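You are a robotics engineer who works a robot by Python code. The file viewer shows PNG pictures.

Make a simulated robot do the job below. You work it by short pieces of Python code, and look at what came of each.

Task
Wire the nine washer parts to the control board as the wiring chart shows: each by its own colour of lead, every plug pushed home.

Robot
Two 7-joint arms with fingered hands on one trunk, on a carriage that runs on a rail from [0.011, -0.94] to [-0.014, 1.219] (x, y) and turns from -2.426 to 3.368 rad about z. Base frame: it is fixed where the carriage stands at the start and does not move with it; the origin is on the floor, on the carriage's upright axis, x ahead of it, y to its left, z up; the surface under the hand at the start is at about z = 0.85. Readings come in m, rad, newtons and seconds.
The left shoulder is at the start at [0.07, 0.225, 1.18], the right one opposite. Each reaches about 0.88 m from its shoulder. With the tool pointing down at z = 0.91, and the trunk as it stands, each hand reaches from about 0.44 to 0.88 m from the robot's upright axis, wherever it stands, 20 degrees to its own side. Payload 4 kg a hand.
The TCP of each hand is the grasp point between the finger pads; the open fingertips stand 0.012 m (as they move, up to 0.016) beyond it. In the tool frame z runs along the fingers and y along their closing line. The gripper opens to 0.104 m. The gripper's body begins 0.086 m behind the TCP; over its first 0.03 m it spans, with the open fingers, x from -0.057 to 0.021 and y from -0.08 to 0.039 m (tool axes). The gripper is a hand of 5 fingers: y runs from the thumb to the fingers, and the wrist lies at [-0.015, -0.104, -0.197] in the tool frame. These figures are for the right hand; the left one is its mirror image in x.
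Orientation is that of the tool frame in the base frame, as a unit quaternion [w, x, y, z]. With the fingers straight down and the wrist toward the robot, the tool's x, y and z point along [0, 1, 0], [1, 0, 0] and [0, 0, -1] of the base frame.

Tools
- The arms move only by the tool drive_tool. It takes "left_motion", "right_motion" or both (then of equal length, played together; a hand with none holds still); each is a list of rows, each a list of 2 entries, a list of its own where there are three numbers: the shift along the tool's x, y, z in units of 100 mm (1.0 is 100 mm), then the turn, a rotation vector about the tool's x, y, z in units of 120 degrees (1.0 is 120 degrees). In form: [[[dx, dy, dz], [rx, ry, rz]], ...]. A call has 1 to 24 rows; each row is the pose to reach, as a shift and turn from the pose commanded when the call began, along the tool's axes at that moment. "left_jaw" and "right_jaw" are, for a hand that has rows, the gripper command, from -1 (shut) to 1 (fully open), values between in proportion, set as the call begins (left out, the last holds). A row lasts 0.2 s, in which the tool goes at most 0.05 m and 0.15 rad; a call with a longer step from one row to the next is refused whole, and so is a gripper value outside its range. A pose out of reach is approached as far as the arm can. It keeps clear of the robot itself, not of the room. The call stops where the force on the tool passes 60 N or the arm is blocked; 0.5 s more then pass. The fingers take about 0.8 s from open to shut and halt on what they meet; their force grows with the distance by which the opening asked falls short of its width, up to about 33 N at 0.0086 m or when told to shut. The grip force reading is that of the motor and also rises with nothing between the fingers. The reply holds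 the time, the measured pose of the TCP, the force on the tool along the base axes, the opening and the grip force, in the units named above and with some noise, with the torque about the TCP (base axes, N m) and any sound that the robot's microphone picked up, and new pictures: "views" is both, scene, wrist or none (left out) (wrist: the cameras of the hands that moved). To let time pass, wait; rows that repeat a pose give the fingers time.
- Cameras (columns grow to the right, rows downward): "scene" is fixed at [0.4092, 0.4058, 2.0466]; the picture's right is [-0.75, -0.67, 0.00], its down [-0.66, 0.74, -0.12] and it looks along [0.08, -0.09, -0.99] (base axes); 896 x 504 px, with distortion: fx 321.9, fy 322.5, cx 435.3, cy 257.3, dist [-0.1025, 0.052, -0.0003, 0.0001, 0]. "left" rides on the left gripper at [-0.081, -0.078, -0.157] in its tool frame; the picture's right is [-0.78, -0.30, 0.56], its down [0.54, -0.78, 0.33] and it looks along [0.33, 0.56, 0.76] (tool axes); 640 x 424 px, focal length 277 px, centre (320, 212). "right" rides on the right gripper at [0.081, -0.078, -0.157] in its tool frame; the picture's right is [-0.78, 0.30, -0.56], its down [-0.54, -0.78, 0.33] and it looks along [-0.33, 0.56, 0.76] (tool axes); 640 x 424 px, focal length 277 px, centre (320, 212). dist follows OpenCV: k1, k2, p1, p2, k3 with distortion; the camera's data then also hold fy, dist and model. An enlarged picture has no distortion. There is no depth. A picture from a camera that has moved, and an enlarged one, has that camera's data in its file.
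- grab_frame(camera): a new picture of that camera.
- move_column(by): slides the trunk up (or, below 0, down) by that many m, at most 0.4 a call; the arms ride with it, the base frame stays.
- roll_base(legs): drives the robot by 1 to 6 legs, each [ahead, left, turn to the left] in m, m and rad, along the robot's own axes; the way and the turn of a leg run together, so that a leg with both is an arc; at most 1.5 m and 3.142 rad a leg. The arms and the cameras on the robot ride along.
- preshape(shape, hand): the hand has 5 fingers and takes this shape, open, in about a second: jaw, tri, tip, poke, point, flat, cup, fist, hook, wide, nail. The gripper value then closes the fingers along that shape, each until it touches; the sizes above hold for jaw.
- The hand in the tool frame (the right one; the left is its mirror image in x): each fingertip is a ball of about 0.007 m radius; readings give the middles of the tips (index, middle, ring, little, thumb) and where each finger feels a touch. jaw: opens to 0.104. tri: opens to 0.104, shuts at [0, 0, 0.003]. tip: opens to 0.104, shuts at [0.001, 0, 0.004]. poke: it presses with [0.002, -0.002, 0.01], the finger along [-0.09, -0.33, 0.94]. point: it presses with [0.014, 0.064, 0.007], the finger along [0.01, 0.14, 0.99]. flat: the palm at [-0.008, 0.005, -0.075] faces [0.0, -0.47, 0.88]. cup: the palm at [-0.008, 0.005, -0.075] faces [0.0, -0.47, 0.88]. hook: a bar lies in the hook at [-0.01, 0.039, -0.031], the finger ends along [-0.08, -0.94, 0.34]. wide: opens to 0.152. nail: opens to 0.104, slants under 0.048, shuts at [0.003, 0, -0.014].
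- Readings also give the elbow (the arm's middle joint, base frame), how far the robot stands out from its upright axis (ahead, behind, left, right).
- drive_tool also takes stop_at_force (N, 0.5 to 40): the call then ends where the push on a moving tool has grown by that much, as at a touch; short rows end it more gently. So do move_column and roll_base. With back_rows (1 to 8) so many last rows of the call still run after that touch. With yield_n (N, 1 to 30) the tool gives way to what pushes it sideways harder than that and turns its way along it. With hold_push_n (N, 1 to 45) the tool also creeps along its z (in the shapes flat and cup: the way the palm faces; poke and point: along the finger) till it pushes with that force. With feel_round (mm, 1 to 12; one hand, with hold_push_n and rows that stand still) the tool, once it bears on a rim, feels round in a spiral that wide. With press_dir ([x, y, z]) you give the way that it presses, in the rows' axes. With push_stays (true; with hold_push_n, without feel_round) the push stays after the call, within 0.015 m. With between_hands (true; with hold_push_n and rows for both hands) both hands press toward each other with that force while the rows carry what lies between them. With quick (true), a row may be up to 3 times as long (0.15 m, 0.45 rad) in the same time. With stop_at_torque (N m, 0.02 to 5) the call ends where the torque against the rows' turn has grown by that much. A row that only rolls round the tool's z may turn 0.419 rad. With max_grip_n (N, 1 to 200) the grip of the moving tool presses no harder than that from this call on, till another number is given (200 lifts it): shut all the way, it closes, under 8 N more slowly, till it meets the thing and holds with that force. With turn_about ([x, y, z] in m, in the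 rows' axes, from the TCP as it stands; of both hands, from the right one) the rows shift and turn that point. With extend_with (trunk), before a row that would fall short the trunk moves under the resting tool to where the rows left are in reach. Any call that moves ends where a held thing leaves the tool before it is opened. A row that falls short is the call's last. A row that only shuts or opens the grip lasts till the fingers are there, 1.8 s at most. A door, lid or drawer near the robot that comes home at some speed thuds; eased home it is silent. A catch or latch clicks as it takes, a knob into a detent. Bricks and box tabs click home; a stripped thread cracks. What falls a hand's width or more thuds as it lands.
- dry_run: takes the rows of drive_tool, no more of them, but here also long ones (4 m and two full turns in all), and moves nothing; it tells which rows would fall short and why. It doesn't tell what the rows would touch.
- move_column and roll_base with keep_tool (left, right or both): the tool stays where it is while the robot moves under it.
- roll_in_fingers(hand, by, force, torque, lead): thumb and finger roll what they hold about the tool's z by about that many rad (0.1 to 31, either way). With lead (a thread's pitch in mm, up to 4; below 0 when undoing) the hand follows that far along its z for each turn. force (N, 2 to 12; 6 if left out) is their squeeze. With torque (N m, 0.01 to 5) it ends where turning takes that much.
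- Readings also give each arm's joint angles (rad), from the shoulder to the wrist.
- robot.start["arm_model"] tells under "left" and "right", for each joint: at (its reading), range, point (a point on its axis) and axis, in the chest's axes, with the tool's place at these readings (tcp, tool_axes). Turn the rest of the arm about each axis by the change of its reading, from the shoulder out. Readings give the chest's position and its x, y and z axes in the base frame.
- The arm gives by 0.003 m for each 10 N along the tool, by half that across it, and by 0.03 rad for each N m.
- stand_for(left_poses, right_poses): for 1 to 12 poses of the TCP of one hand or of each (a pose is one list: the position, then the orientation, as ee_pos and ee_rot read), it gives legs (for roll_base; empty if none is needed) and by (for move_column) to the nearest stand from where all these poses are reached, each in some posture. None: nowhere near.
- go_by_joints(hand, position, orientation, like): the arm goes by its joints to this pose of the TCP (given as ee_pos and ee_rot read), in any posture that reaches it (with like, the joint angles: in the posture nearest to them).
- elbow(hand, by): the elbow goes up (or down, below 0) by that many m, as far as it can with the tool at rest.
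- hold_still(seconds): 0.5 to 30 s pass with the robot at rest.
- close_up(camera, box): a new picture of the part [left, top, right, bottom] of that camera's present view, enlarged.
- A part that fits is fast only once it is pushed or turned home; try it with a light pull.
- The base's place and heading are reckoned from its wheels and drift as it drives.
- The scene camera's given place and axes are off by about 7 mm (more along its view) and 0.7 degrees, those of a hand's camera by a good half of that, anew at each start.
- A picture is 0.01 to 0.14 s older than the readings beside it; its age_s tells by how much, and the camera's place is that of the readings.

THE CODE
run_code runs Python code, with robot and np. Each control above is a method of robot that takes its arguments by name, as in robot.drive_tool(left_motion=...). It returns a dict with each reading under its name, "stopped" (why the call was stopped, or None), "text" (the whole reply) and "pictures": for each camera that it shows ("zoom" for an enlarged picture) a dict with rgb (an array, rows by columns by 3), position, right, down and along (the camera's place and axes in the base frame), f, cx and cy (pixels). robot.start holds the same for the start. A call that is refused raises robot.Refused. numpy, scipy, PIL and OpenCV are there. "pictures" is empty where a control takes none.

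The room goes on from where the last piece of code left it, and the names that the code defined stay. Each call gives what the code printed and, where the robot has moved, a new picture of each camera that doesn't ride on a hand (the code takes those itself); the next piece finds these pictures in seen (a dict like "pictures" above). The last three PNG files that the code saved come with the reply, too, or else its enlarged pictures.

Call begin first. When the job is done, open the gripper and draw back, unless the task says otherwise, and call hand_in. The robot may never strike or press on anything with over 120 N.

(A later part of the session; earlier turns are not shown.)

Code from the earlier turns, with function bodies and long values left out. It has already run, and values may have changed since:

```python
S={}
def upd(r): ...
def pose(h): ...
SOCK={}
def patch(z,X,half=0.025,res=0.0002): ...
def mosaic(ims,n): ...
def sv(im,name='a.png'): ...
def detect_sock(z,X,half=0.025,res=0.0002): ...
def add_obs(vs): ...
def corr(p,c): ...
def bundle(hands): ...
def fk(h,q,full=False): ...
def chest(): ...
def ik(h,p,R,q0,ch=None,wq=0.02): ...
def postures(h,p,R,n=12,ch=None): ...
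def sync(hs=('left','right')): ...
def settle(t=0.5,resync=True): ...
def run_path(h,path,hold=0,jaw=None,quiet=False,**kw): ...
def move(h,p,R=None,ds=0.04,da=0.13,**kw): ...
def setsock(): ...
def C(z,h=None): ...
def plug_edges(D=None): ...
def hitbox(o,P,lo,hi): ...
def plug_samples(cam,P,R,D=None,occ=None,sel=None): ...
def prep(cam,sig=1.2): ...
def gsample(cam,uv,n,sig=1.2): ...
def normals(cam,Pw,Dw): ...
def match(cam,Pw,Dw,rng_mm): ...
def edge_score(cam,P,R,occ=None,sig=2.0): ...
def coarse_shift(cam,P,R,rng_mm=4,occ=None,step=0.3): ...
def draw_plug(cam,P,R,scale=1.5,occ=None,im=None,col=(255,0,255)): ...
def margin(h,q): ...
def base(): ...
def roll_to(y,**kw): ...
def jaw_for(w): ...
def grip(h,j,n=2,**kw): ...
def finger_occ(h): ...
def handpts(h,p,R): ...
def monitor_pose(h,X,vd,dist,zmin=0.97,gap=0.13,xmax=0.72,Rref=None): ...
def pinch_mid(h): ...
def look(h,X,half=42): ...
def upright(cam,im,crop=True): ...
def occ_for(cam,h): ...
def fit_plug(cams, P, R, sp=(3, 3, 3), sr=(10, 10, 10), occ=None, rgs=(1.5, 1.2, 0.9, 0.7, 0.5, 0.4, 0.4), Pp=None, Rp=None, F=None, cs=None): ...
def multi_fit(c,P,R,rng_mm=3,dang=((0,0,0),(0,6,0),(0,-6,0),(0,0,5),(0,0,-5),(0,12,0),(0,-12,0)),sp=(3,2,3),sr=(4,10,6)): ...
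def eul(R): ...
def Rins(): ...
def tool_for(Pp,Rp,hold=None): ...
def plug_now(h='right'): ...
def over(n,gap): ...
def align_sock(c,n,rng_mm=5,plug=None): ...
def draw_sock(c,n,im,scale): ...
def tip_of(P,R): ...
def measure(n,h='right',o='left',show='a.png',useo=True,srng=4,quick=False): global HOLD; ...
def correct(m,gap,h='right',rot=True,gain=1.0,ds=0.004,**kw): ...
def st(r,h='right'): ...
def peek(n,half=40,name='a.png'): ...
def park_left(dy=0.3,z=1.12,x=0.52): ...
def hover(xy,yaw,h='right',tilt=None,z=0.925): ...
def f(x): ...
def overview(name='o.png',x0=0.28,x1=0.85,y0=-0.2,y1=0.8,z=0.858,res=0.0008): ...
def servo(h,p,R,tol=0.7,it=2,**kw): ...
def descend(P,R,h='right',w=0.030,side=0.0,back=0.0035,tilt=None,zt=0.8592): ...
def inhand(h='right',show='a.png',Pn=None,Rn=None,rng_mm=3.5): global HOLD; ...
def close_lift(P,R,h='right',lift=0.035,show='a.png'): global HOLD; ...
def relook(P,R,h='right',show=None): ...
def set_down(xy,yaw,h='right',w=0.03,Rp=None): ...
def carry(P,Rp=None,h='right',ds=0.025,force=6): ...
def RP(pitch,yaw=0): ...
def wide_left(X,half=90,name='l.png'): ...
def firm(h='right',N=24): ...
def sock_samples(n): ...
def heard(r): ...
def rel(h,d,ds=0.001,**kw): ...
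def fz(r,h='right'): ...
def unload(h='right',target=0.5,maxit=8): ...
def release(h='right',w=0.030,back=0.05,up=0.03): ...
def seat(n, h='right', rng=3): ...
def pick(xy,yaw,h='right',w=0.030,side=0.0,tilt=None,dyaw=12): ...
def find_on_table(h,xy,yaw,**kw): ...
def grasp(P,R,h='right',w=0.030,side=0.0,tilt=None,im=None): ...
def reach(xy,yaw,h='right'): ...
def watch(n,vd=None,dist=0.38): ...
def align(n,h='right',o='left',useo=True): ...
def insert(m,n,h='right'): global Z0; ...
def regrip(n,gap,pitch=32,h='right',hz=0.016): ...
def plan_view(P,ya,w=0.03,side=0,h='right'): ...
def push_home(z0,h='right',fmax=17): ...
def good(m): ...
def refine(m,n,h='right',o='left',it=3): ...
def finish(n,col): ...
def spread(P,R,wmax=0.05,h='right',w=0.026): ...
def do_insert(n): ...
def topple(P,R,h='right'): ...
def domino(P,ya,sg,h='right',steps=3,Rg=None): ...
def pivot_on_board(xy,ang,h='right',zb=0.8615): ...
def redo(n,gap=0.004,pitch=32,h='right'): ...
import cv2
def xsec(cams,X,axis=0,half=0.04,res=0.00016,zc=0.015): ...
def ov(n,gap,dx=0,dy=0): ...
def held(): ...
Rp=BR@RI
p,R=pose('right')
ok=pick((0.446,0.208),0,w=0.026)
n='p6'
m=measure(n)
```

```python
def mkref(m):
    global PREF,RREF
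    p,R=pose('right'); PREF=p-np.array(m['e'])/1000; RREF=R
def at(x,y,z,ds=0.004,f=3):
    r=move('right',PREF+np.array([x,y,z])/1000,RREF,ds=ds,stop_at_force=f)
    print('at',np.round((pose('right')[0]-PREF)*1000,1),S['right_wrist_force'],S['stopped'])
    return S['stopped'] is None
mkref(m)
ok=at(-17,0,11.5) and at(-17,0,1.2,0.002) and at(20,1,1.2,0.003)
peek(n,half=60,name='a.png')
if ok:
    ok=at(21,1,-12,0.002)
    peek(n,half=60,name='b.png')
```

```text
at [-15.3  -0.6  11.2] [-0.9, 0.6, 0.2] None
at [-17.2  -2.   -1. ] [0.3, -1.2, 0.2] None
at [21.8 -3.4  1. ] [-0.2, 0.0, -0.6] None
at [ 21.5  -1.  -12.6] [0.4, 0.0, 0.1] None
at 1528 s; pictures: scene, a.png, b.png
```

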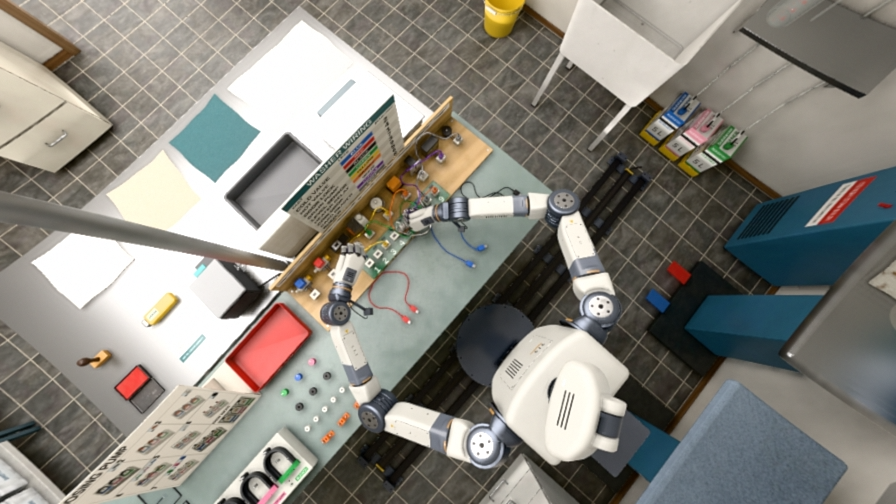

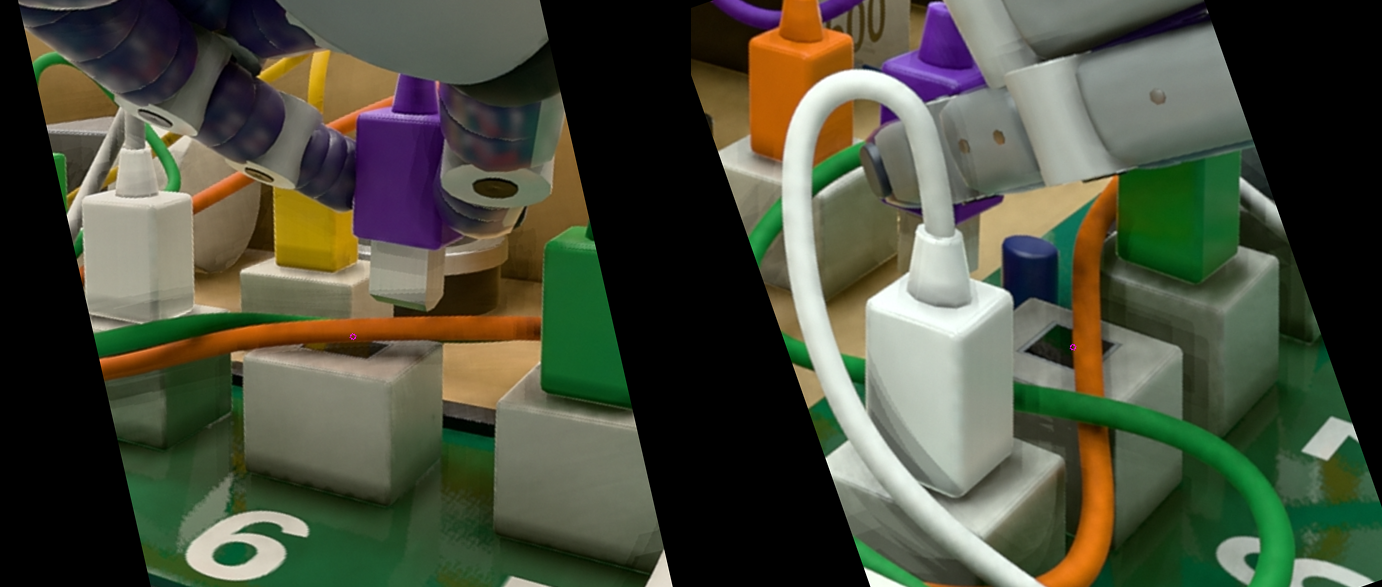

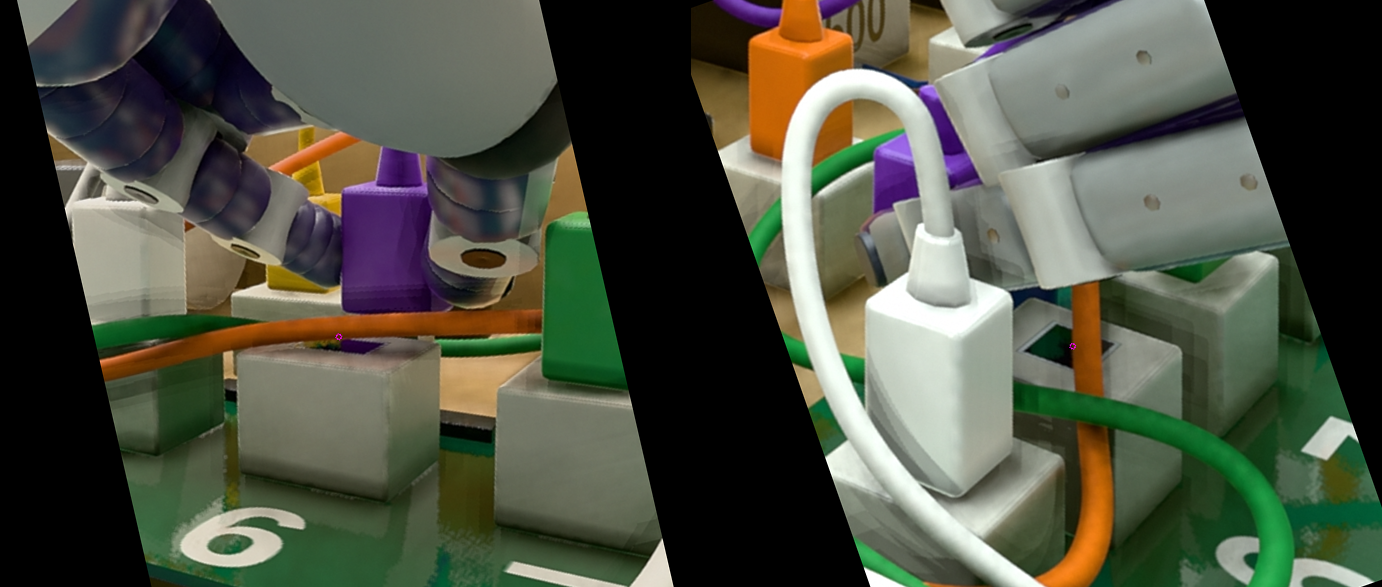

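```python
def ats(x,y,z,ds=0.002,f=3,tol=0.6,pr=True):
    tgt=PREF+np.array([x,y,z])/1000
    move('right',tgt,RREF,ds=ds,stop_at_force=f)
    stp=S['stopped']
    if stp is None:
        settle(0.5)
        servo('right',tgt,RREF,tol=tol,it=2,stop_at_force=f); stp=S['stopped']
    if pr: print('at',np.round((pose('right')[0]-PREF)*1000,1),S['right_wrist_force'],stp)
    return stp is None
ats(21,0,12,0.004); ats(0,0,12,0.004)
m=measure(n); mkref(m)
ats(-14,-6,12,0.004); ats(-14,-6,1.5)
ims=[]
def two(n,half=50):
    cs=[look('right',SOCK[n]+[0,0,0.008],half),look('left',SOCK[n]+[0,0,0.008],half)]
    return [cv2.resize(upright(c,c['rgb']),(460,390),interpolation=cv2.INTER_AREA) for c in cs]
ims+=two(n)
for x in (-8,-3):
    ats(x,-6,1.0,0.001)
    ims+=two(n)
sv(mosaic(ims[0::2]+ims[1::2],3),'b.png')
```

```text
at [20.  -0.7 12.3] [0.1, -0.3, -0.1] None
at [-0.1 -2.1 11.9] [-0.1, 0.3, -0.5] None
p6 tip off mm [ 1.91 -1.4  12.38] ang [-0.6 -1.3  0.4] {'n': 124, 'of': 146, 'rms': 0.086, 'sc': 93.1, 't': np.float64(0.5)} sock [([-0.6, 0.6, -0.7], 0.1), ([0.4, 0.4, -0.2], 0.13)]
at [-14.5  -6.4  11. ] [0.9, 0.0, -0.8] None
at [-14.6  -3.3   3. ] [-0.7, -0.3, -0.7] None
at [-8.1 -7.1 -1.8] [-0.5, -0.6, 1.0] None
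at [-0.5 -6.2  1.3] [1.2, -0.1, 0.6] None
at 1555 s; pictures: scene, a.png, b.png
```

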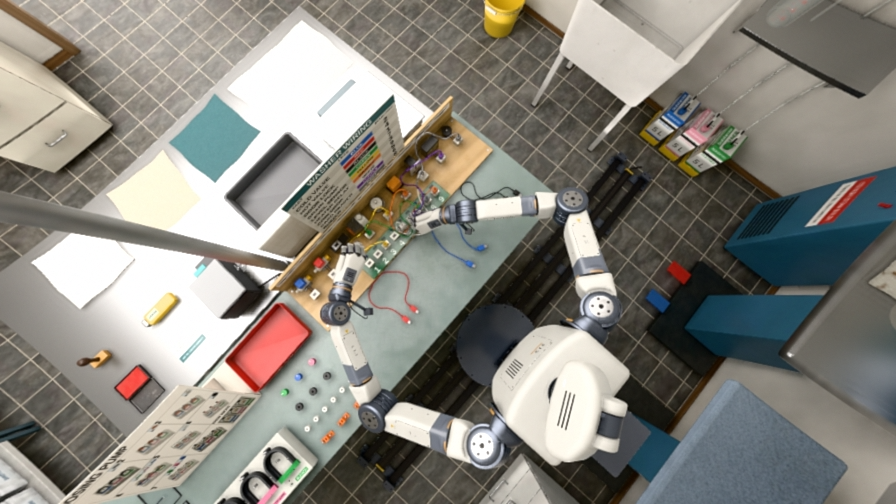

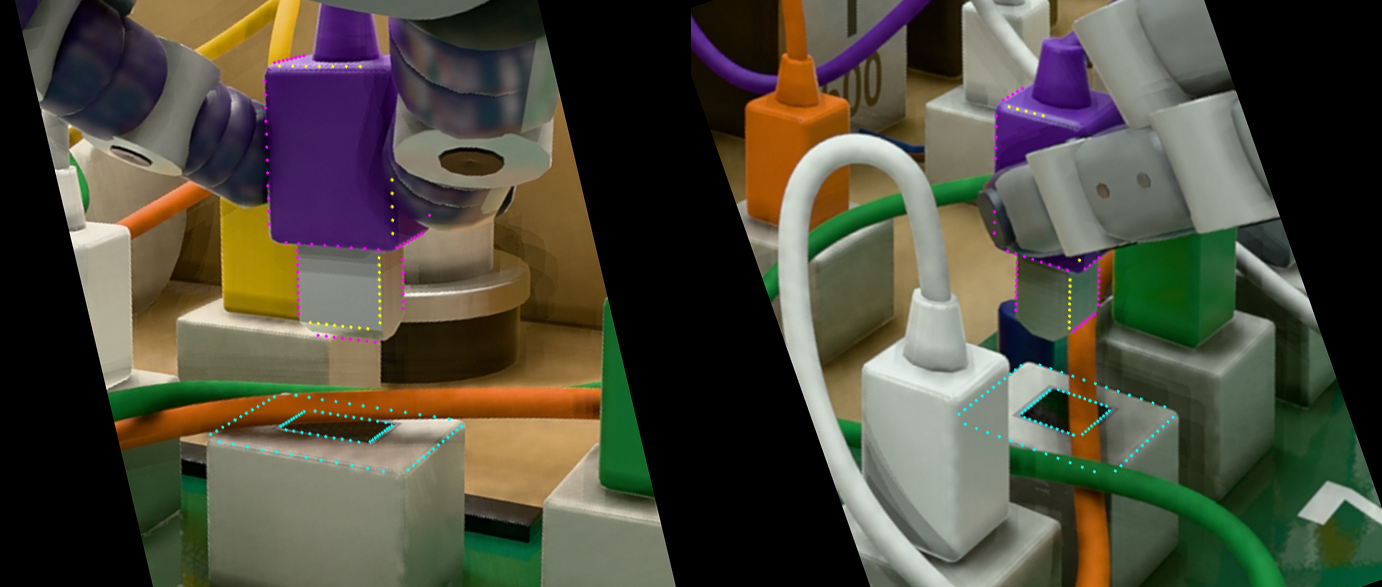

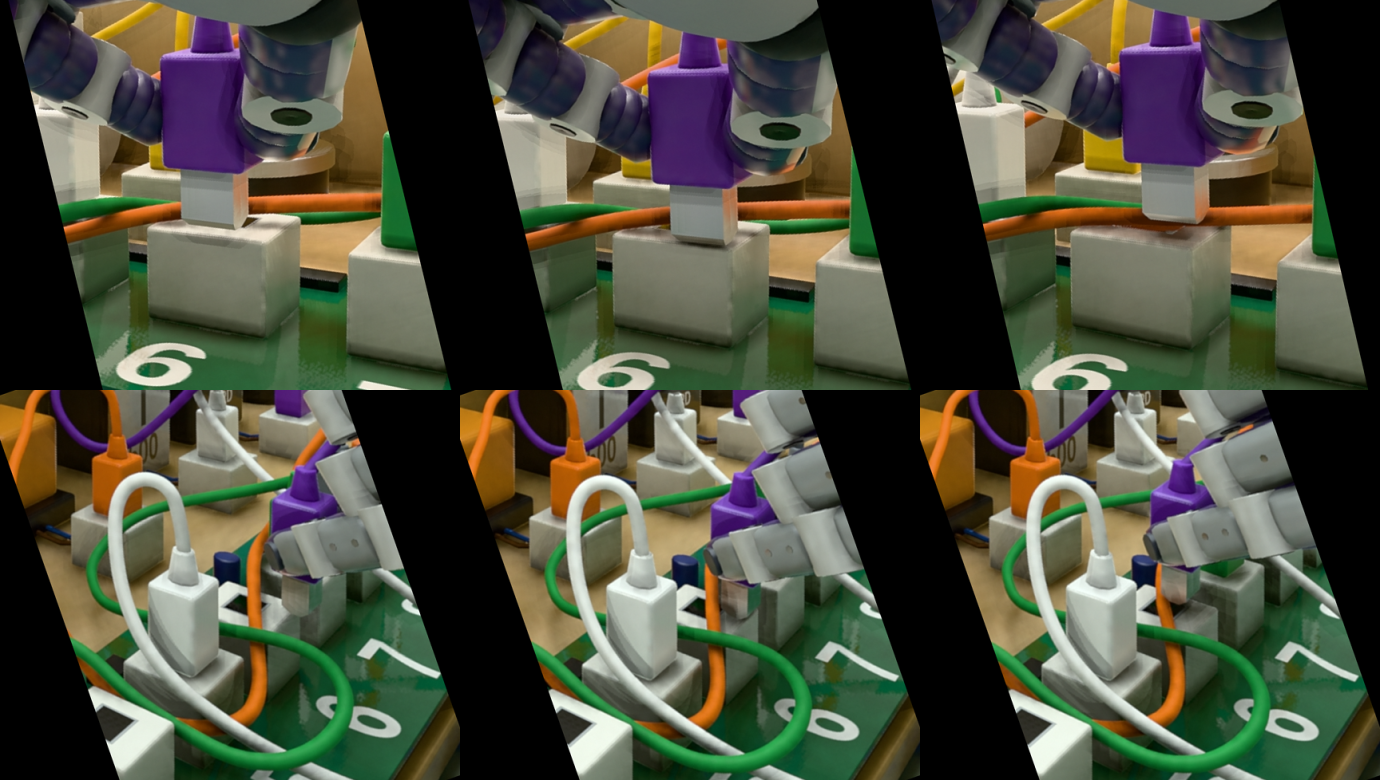

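```python
print(S['right_finger_force'])
at(-9,-6,2.5,0.002)
def wipe(d,N=1.5,steps=12,pre=6):
    p,R=pose('right')
    dl=R.T@np.array(d)/100.0   # mm -> units of 100 mm
    rows=[[[0,0,0],[0,0,0]]]*pre+[[list(dl*(i+1)/steps),[0,0,0]] for i in range(steps)]
    r=robot.drive_tool(right_motion=rows,hold_push_n=N,press_dir=list(R.T@np.array([0,0,-1.0])))
    upd(r); sync(('right',))
    print('wipe',np.round((pose('right')[0]-PREF)*1000,1),S['right_wrist_force'],S['stopped'],r['text'][:0])
wipe([0,0,0],steps=1,pre=8)
ims=two(n)
wipe([12,0,0],pre=2)
ims+=two(n)
wipe([7,0,0],pre=2,steps=7)
ims+=two(n)
sv(mosaic(ims[0::2]+ims[1::2],3),'b.png')
```

```text
10.4
at [-6.6 -5.8  3.7] [0.0, 0.1, 0.5] None
wipe [-7. -7. -2.] [-0.7, -0.4, 2.2] None 
wipe [ 4.5 -6.9 -0.2] [-0.1, -0.3, -0.2] None 
wipe [10.8 -6.8 -1.2] [-0.6, -1.0, 1.6] None
at 1564 s; pictures: scene, b.png
```

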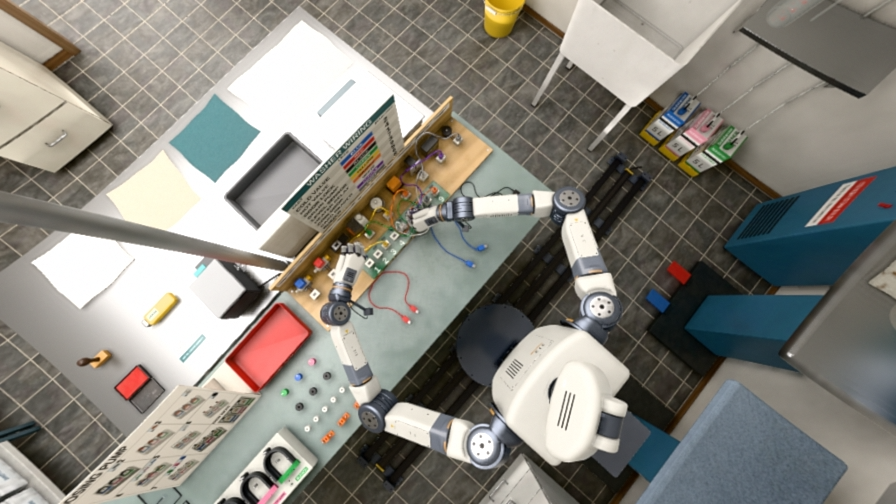

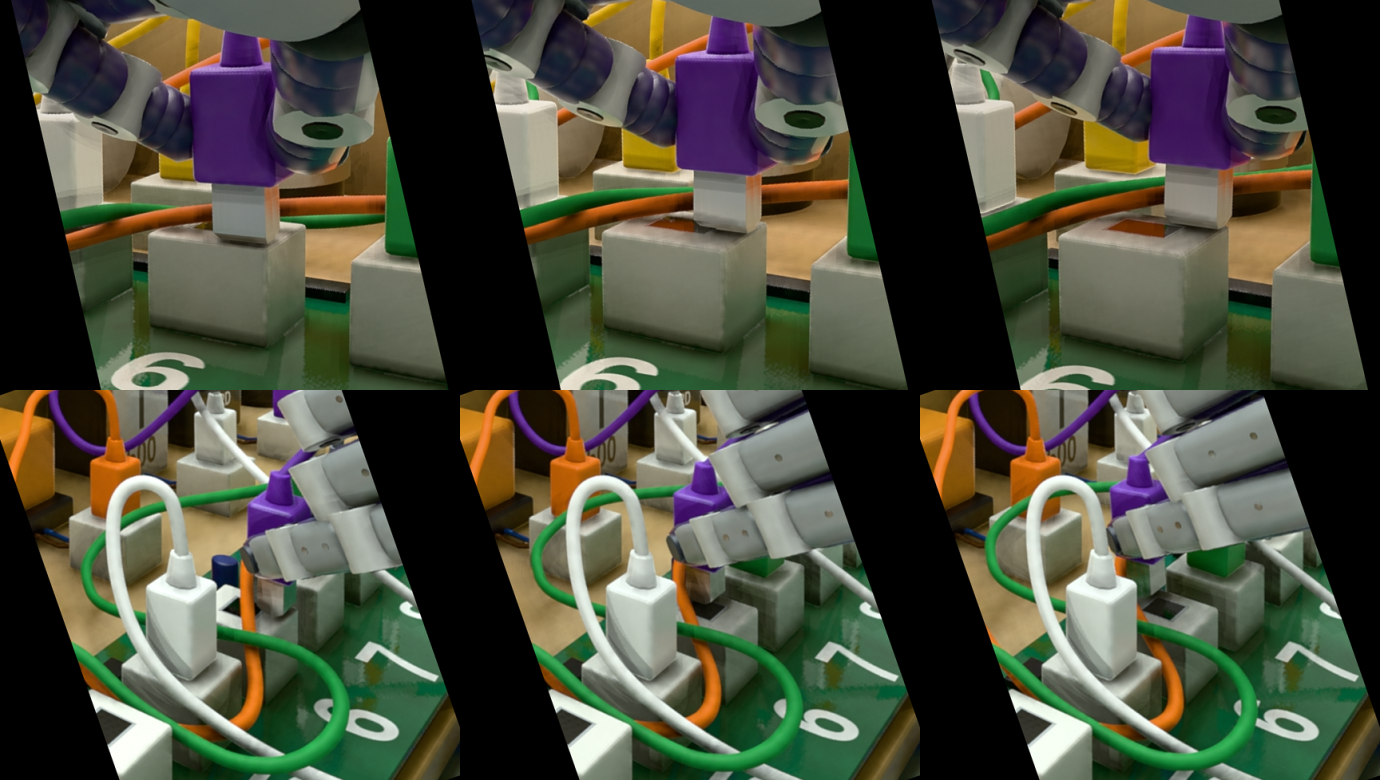

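```python
ok=at(18,-6,-1.0,0.001) and at(22,-5,-4,0.001)
ims=two(n)
ok=ok and at(24,3,-6,0.0015)
ims+=two(n)
ok=ok and at(23,2,-16,0.0015)
ims+=two(n)
sv(mosaic(ims[0::2]+ims[1::2],3),'b.png')
```

```text
STOPPED stopped in row 4 (right hand): the force on the tool changed by as much as was asked; the commanded pose now lies on the row's line, as far along as the tool got
at [13.8 -5.9 -1.4] [-0.6, -0.4, 1.5] stopped in row 4 (right hand): the force on the tool changed by as much as was asked; the commanded pose now lies on the row's line, as far along as the tool got
at 1565 s; pictures: scene, b.png
```

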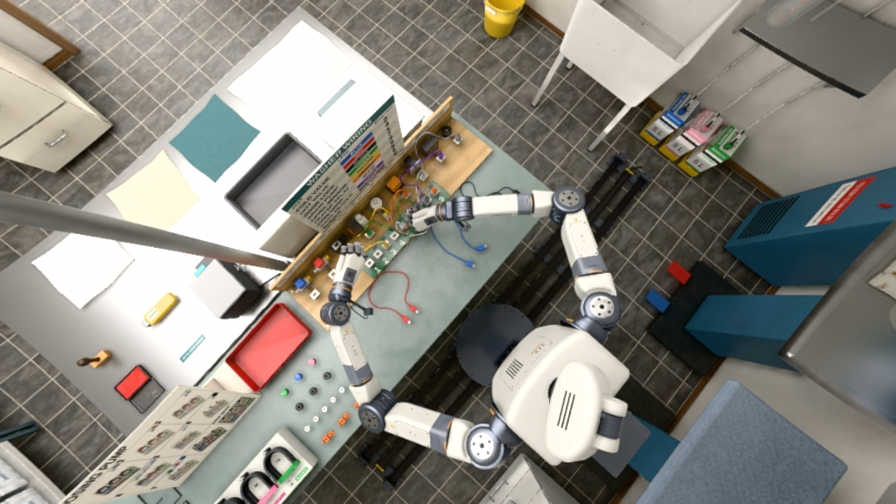

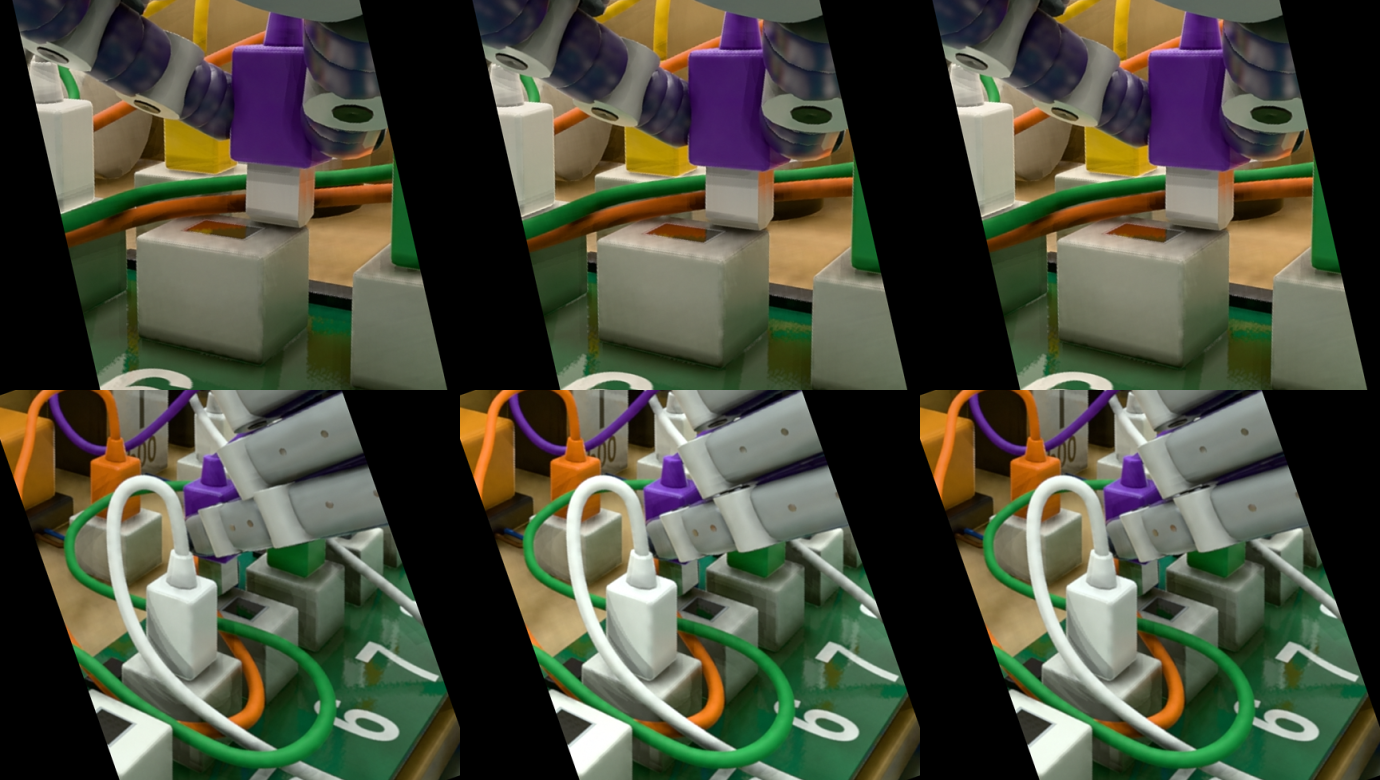

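```python
ok=at(20,-6,0.0,0.0015,f=5) and at(24,-5,-4,0.001,f=4)
ims=two(n)
ok=ok and at(25,3,-6,0.0015,f=4)
ims+=two(n)
ok=ok and at(24,2,-16,0.0015,f=4)
ims+=two(n)
sv(mosaic(ims[0::2]+ims[1::2],3),'b.png')
```

```text
at [20.5 -6.3  1.2] [-0.1, -0.3, 0.4] None
at [23.9 -6.2 -1.8] [0.8, -1.0, 1.1] None
at [24.5  1.9 -4.3] [-0.5, 0.2, 0.6] None
at [ 24.1   0.4 -15.9] [0.2, 0.2, 0.0] None
at 1572 s; pictures: scene, b.png
```

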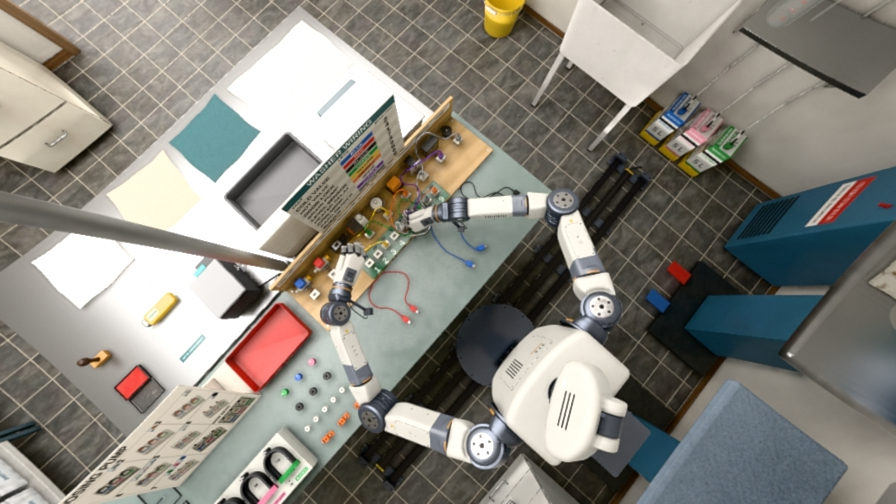

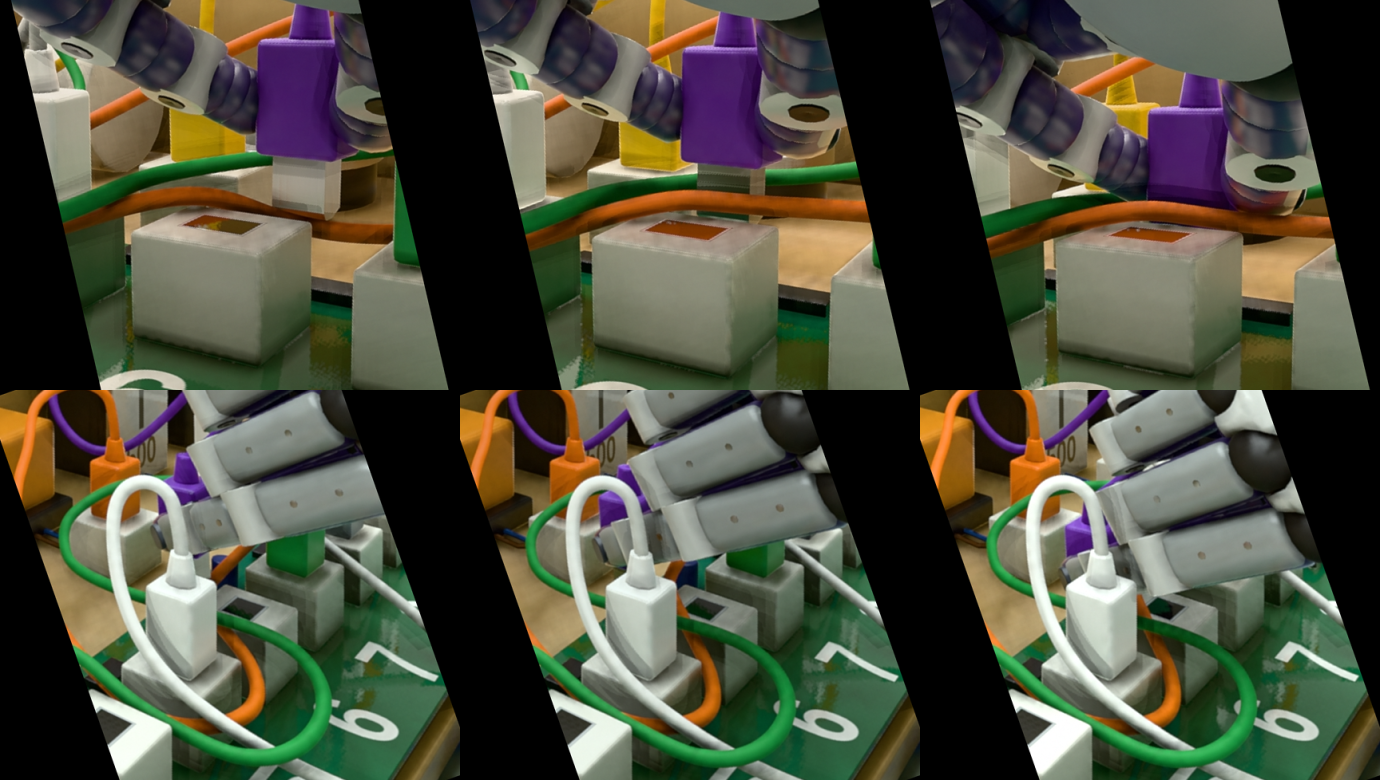

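```python
at(26,1,14,0.003,f=4); at(0,0,14,0.004,f=4)
m=measure(n)
cams=[look('right',SOCK[n]+[0,0,0.005],50),look('left',SOCK[n]+[0,0,0.005],50)]
sv(mosaic([xsec(cams,SOCK[n]+[0,dy,0],axis=1,half=0.03,res=0.00012,zc=0.008) for dy in (0.009,0,-0.009)]+[xsec(cams,SOCK[n]+[dx,0,0],half=0.03,res=0.00012,zc=0.008) for dx in (-0.007,0,0.007)],3),'c.png')
```

```text
at [26.7  0.5 13.4] [-0.2, 0.6, 1.0] None
at [-0.5  0.1 15.4] [-0.4, 0.0, 0.3] None
p6 tip off mm [-2.92 -1.6  14.51] ang [ 0.4  2.4 -1.1] {'n': 124, 'of': 147, 'rms': 0.082, 'sc': 95.3, 't': np.float64(-0.5)} sock [([-0.6, 1.0, 0.2], 0.2), ([0.3, 0.4, -0.1], 0.16)]
at 1576 s; pictures: scene, a.png, c.png
```

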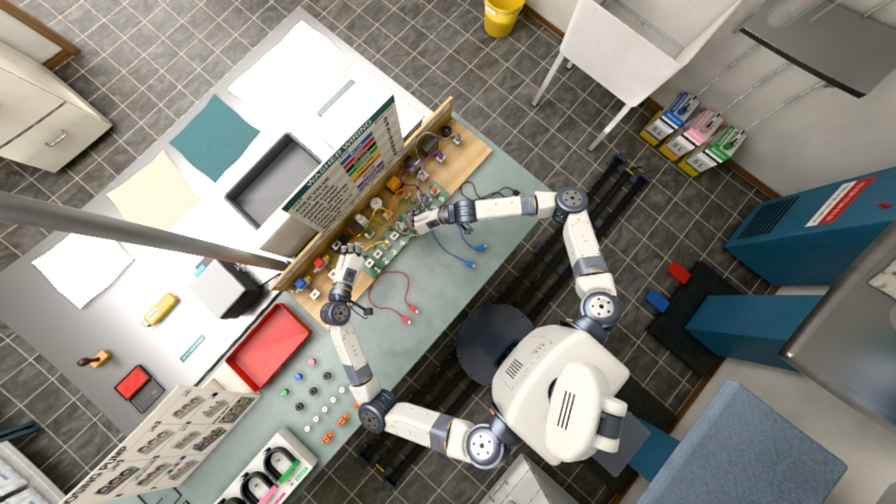

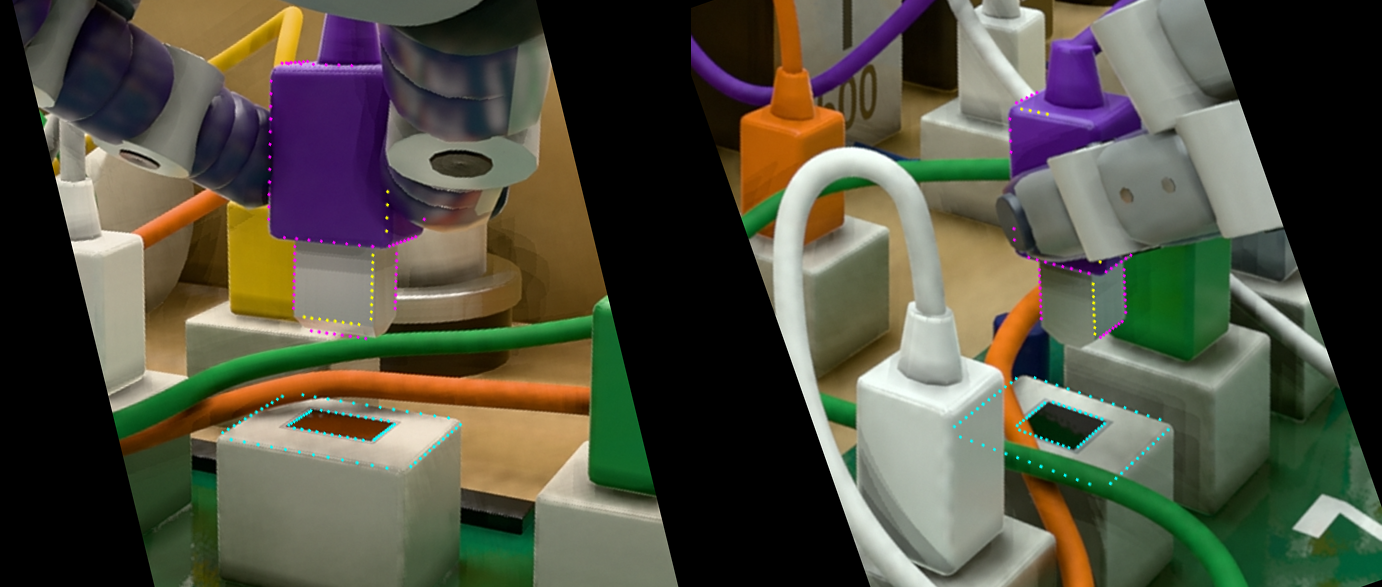

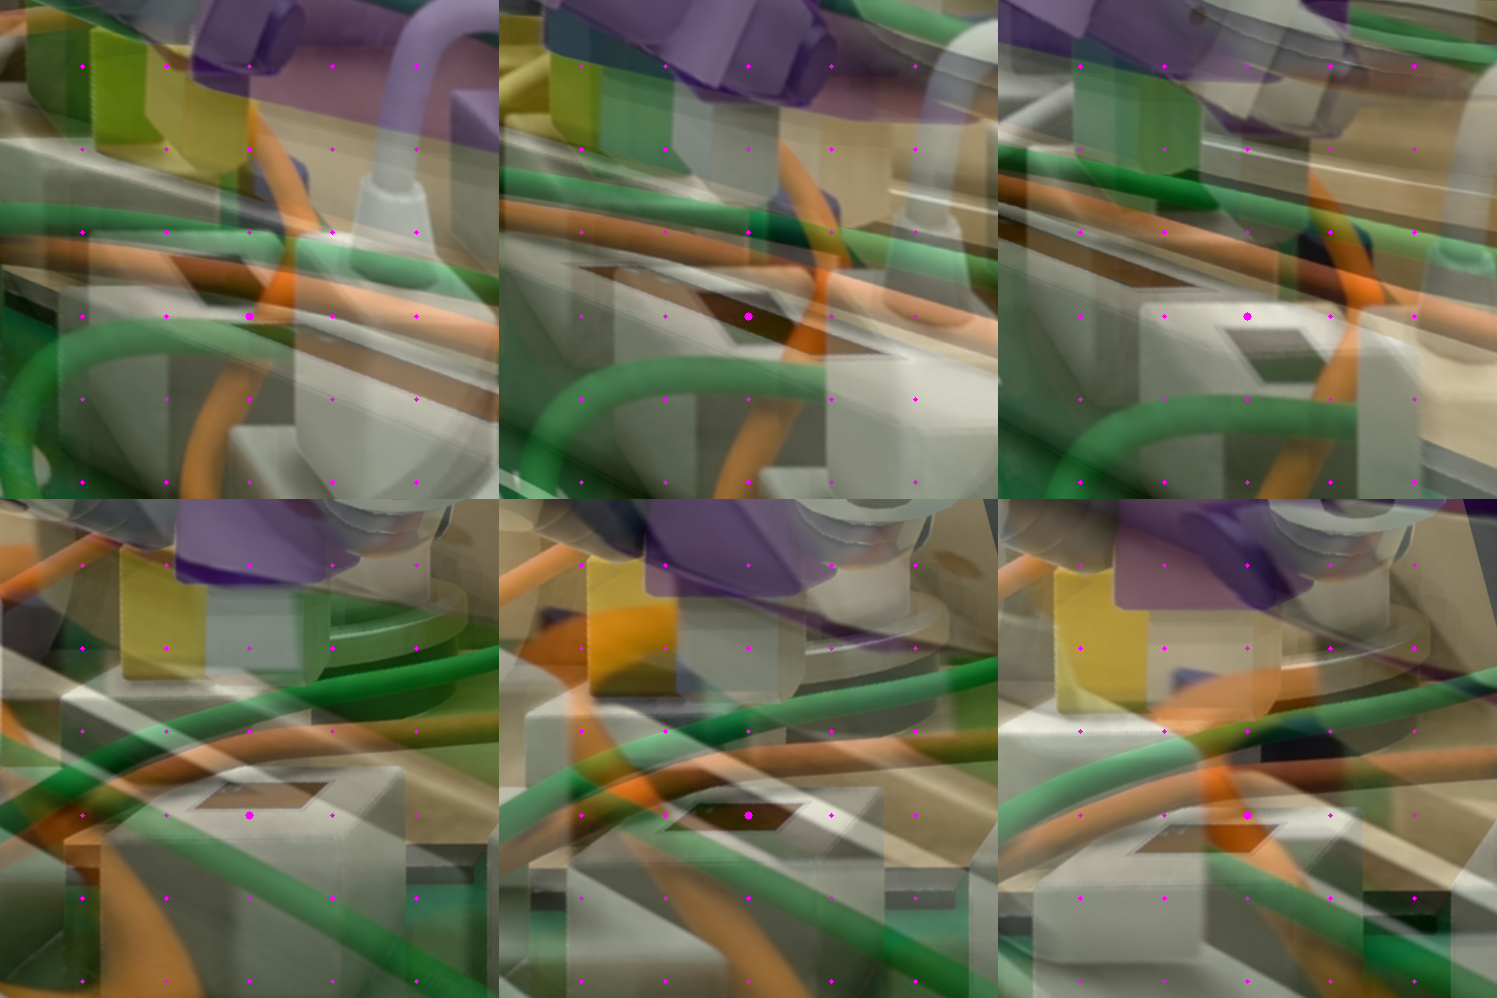

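```python
mkref(m)
firm()
at(-7,3,14,0.004); at(-7,3,3,0.002)
wipe([0,0,0],steps=1,pre=8)
cur=(pose('right')[0]-PREF)*1000
wipe([10-cur[0],8.5-cur[1],0],pre=2,steps=16)
ims=two(n)
cur=(pose('right')[0]-PREF)*1000
wipe([13.0-cur[0],8.5-cur[1],0],pre=1,steps=4)
ims+=two(n)
sv(mosaic(ims[0::2]+ims[1::2],2),'b.png')
```

```text
grip 11.5 0.0108
at [-7.2  1.5 12.9] [0.5, -0.3, 0.2] None
at [-5.9  2.1  3.6] [0.1, 1.2, -0.7] None
wipe [-5.   1.8 -2.1] [0.1, 0.2, 0.6] None 
wipe [ 7.7  8.5 -0.3] [-1.1, -0.8, 2.5] None 
wipe [14.6  9.6 -1.7] [-0.5, 0.3, 1.3] None
at 1589 s; pictures: scene, b.png
```

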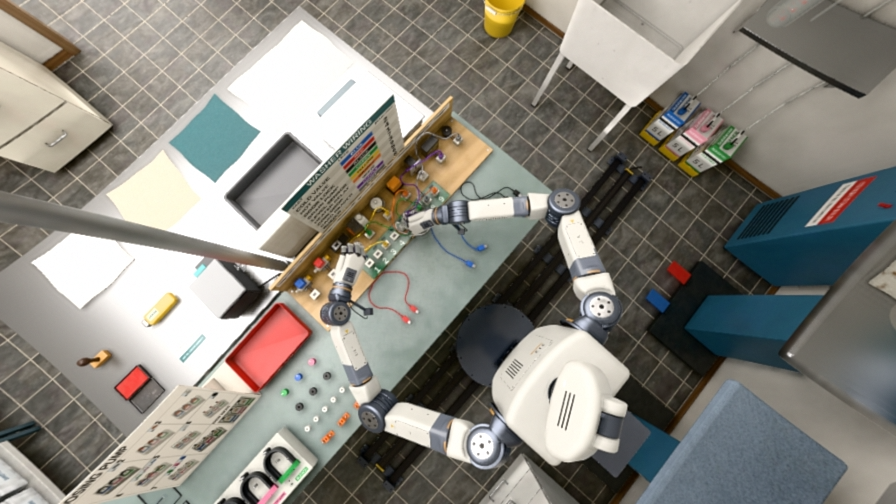

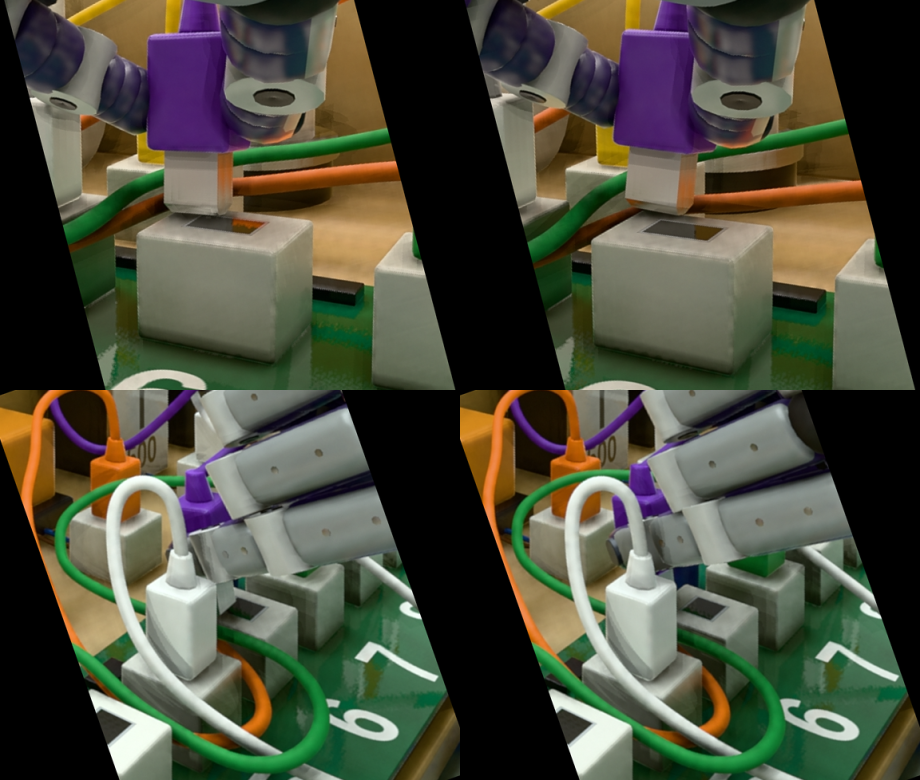

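```python
ok=at(22,8,-2.0,0.001,f=5) and at(23,5,-12,0.0015,f=4)
ims=two(n)
ok=ok and at(23,-4,-12,0.0015,f=4)
ims+=two(n)
at(21,-4,14,0.003,f=5); at(0,0,15,0.004,f=4)
ims+=two(n)
sv(mosaic(ims[0::2]+ims[1::2],3),'b.png')
inhand(show=None)
m=measure(n)
cams=[look('right',SOCK[n]+[0,0,0.005],50),look('left',SOCK[n]+[0,0,0.005],50)]
sv(mosaic([xsec(cams,SOCK[n]+[0,dy,0],axis=1,half=0.03,res=0.00012,zc=0.008) for dy in (0.009,0,-0.009)]+[xsec(cams,SOCK[n]+[dx,0,0],half=0.03,res=0.00012,zc=0.008) for dx in (-0.007,0,0.007)],3),'c.png')
```

```text
at [20.3  7.2 -1.3] [0.0, 0.7, 0.6] None
at [ 24.1   5.  -11.6] [-1.0, 0.2, 0.2] None
at [ 22.5  -4.7 -12.4] [0.1, 1.8, 0.7] None
at [20.6 -3.9 14. ] [0.0, 0.2, -0.4] None
at [-0.4  0.  16.2] [-0.2, -0.4, 0.2] None
in hand: ball in plug frame mm [-2.3 -0.3  1.6] axis in tool [ 0.787 -0.116  0.606] wide [-0.072 -0.993 -0.096] {'n': 71, 'of': 82, 'rms': 0.094, 'sc': 53.9} w 0.0091 10.8
p6 tip off mm [-1.07 -2.96 18.34] ang [-7.5  4.2  0.3] {'n': 119, 'of': 138, 'rms': 0.082, 'sc': 89.3, 't': np.float64(-1.0)} sock [([-0.0, -0.3, -0.9], 0.22), ([0.2, 0.2, 0.2], 0.21)]
at 1598 s; pictures: scene, b.png, a.png, c.png
```

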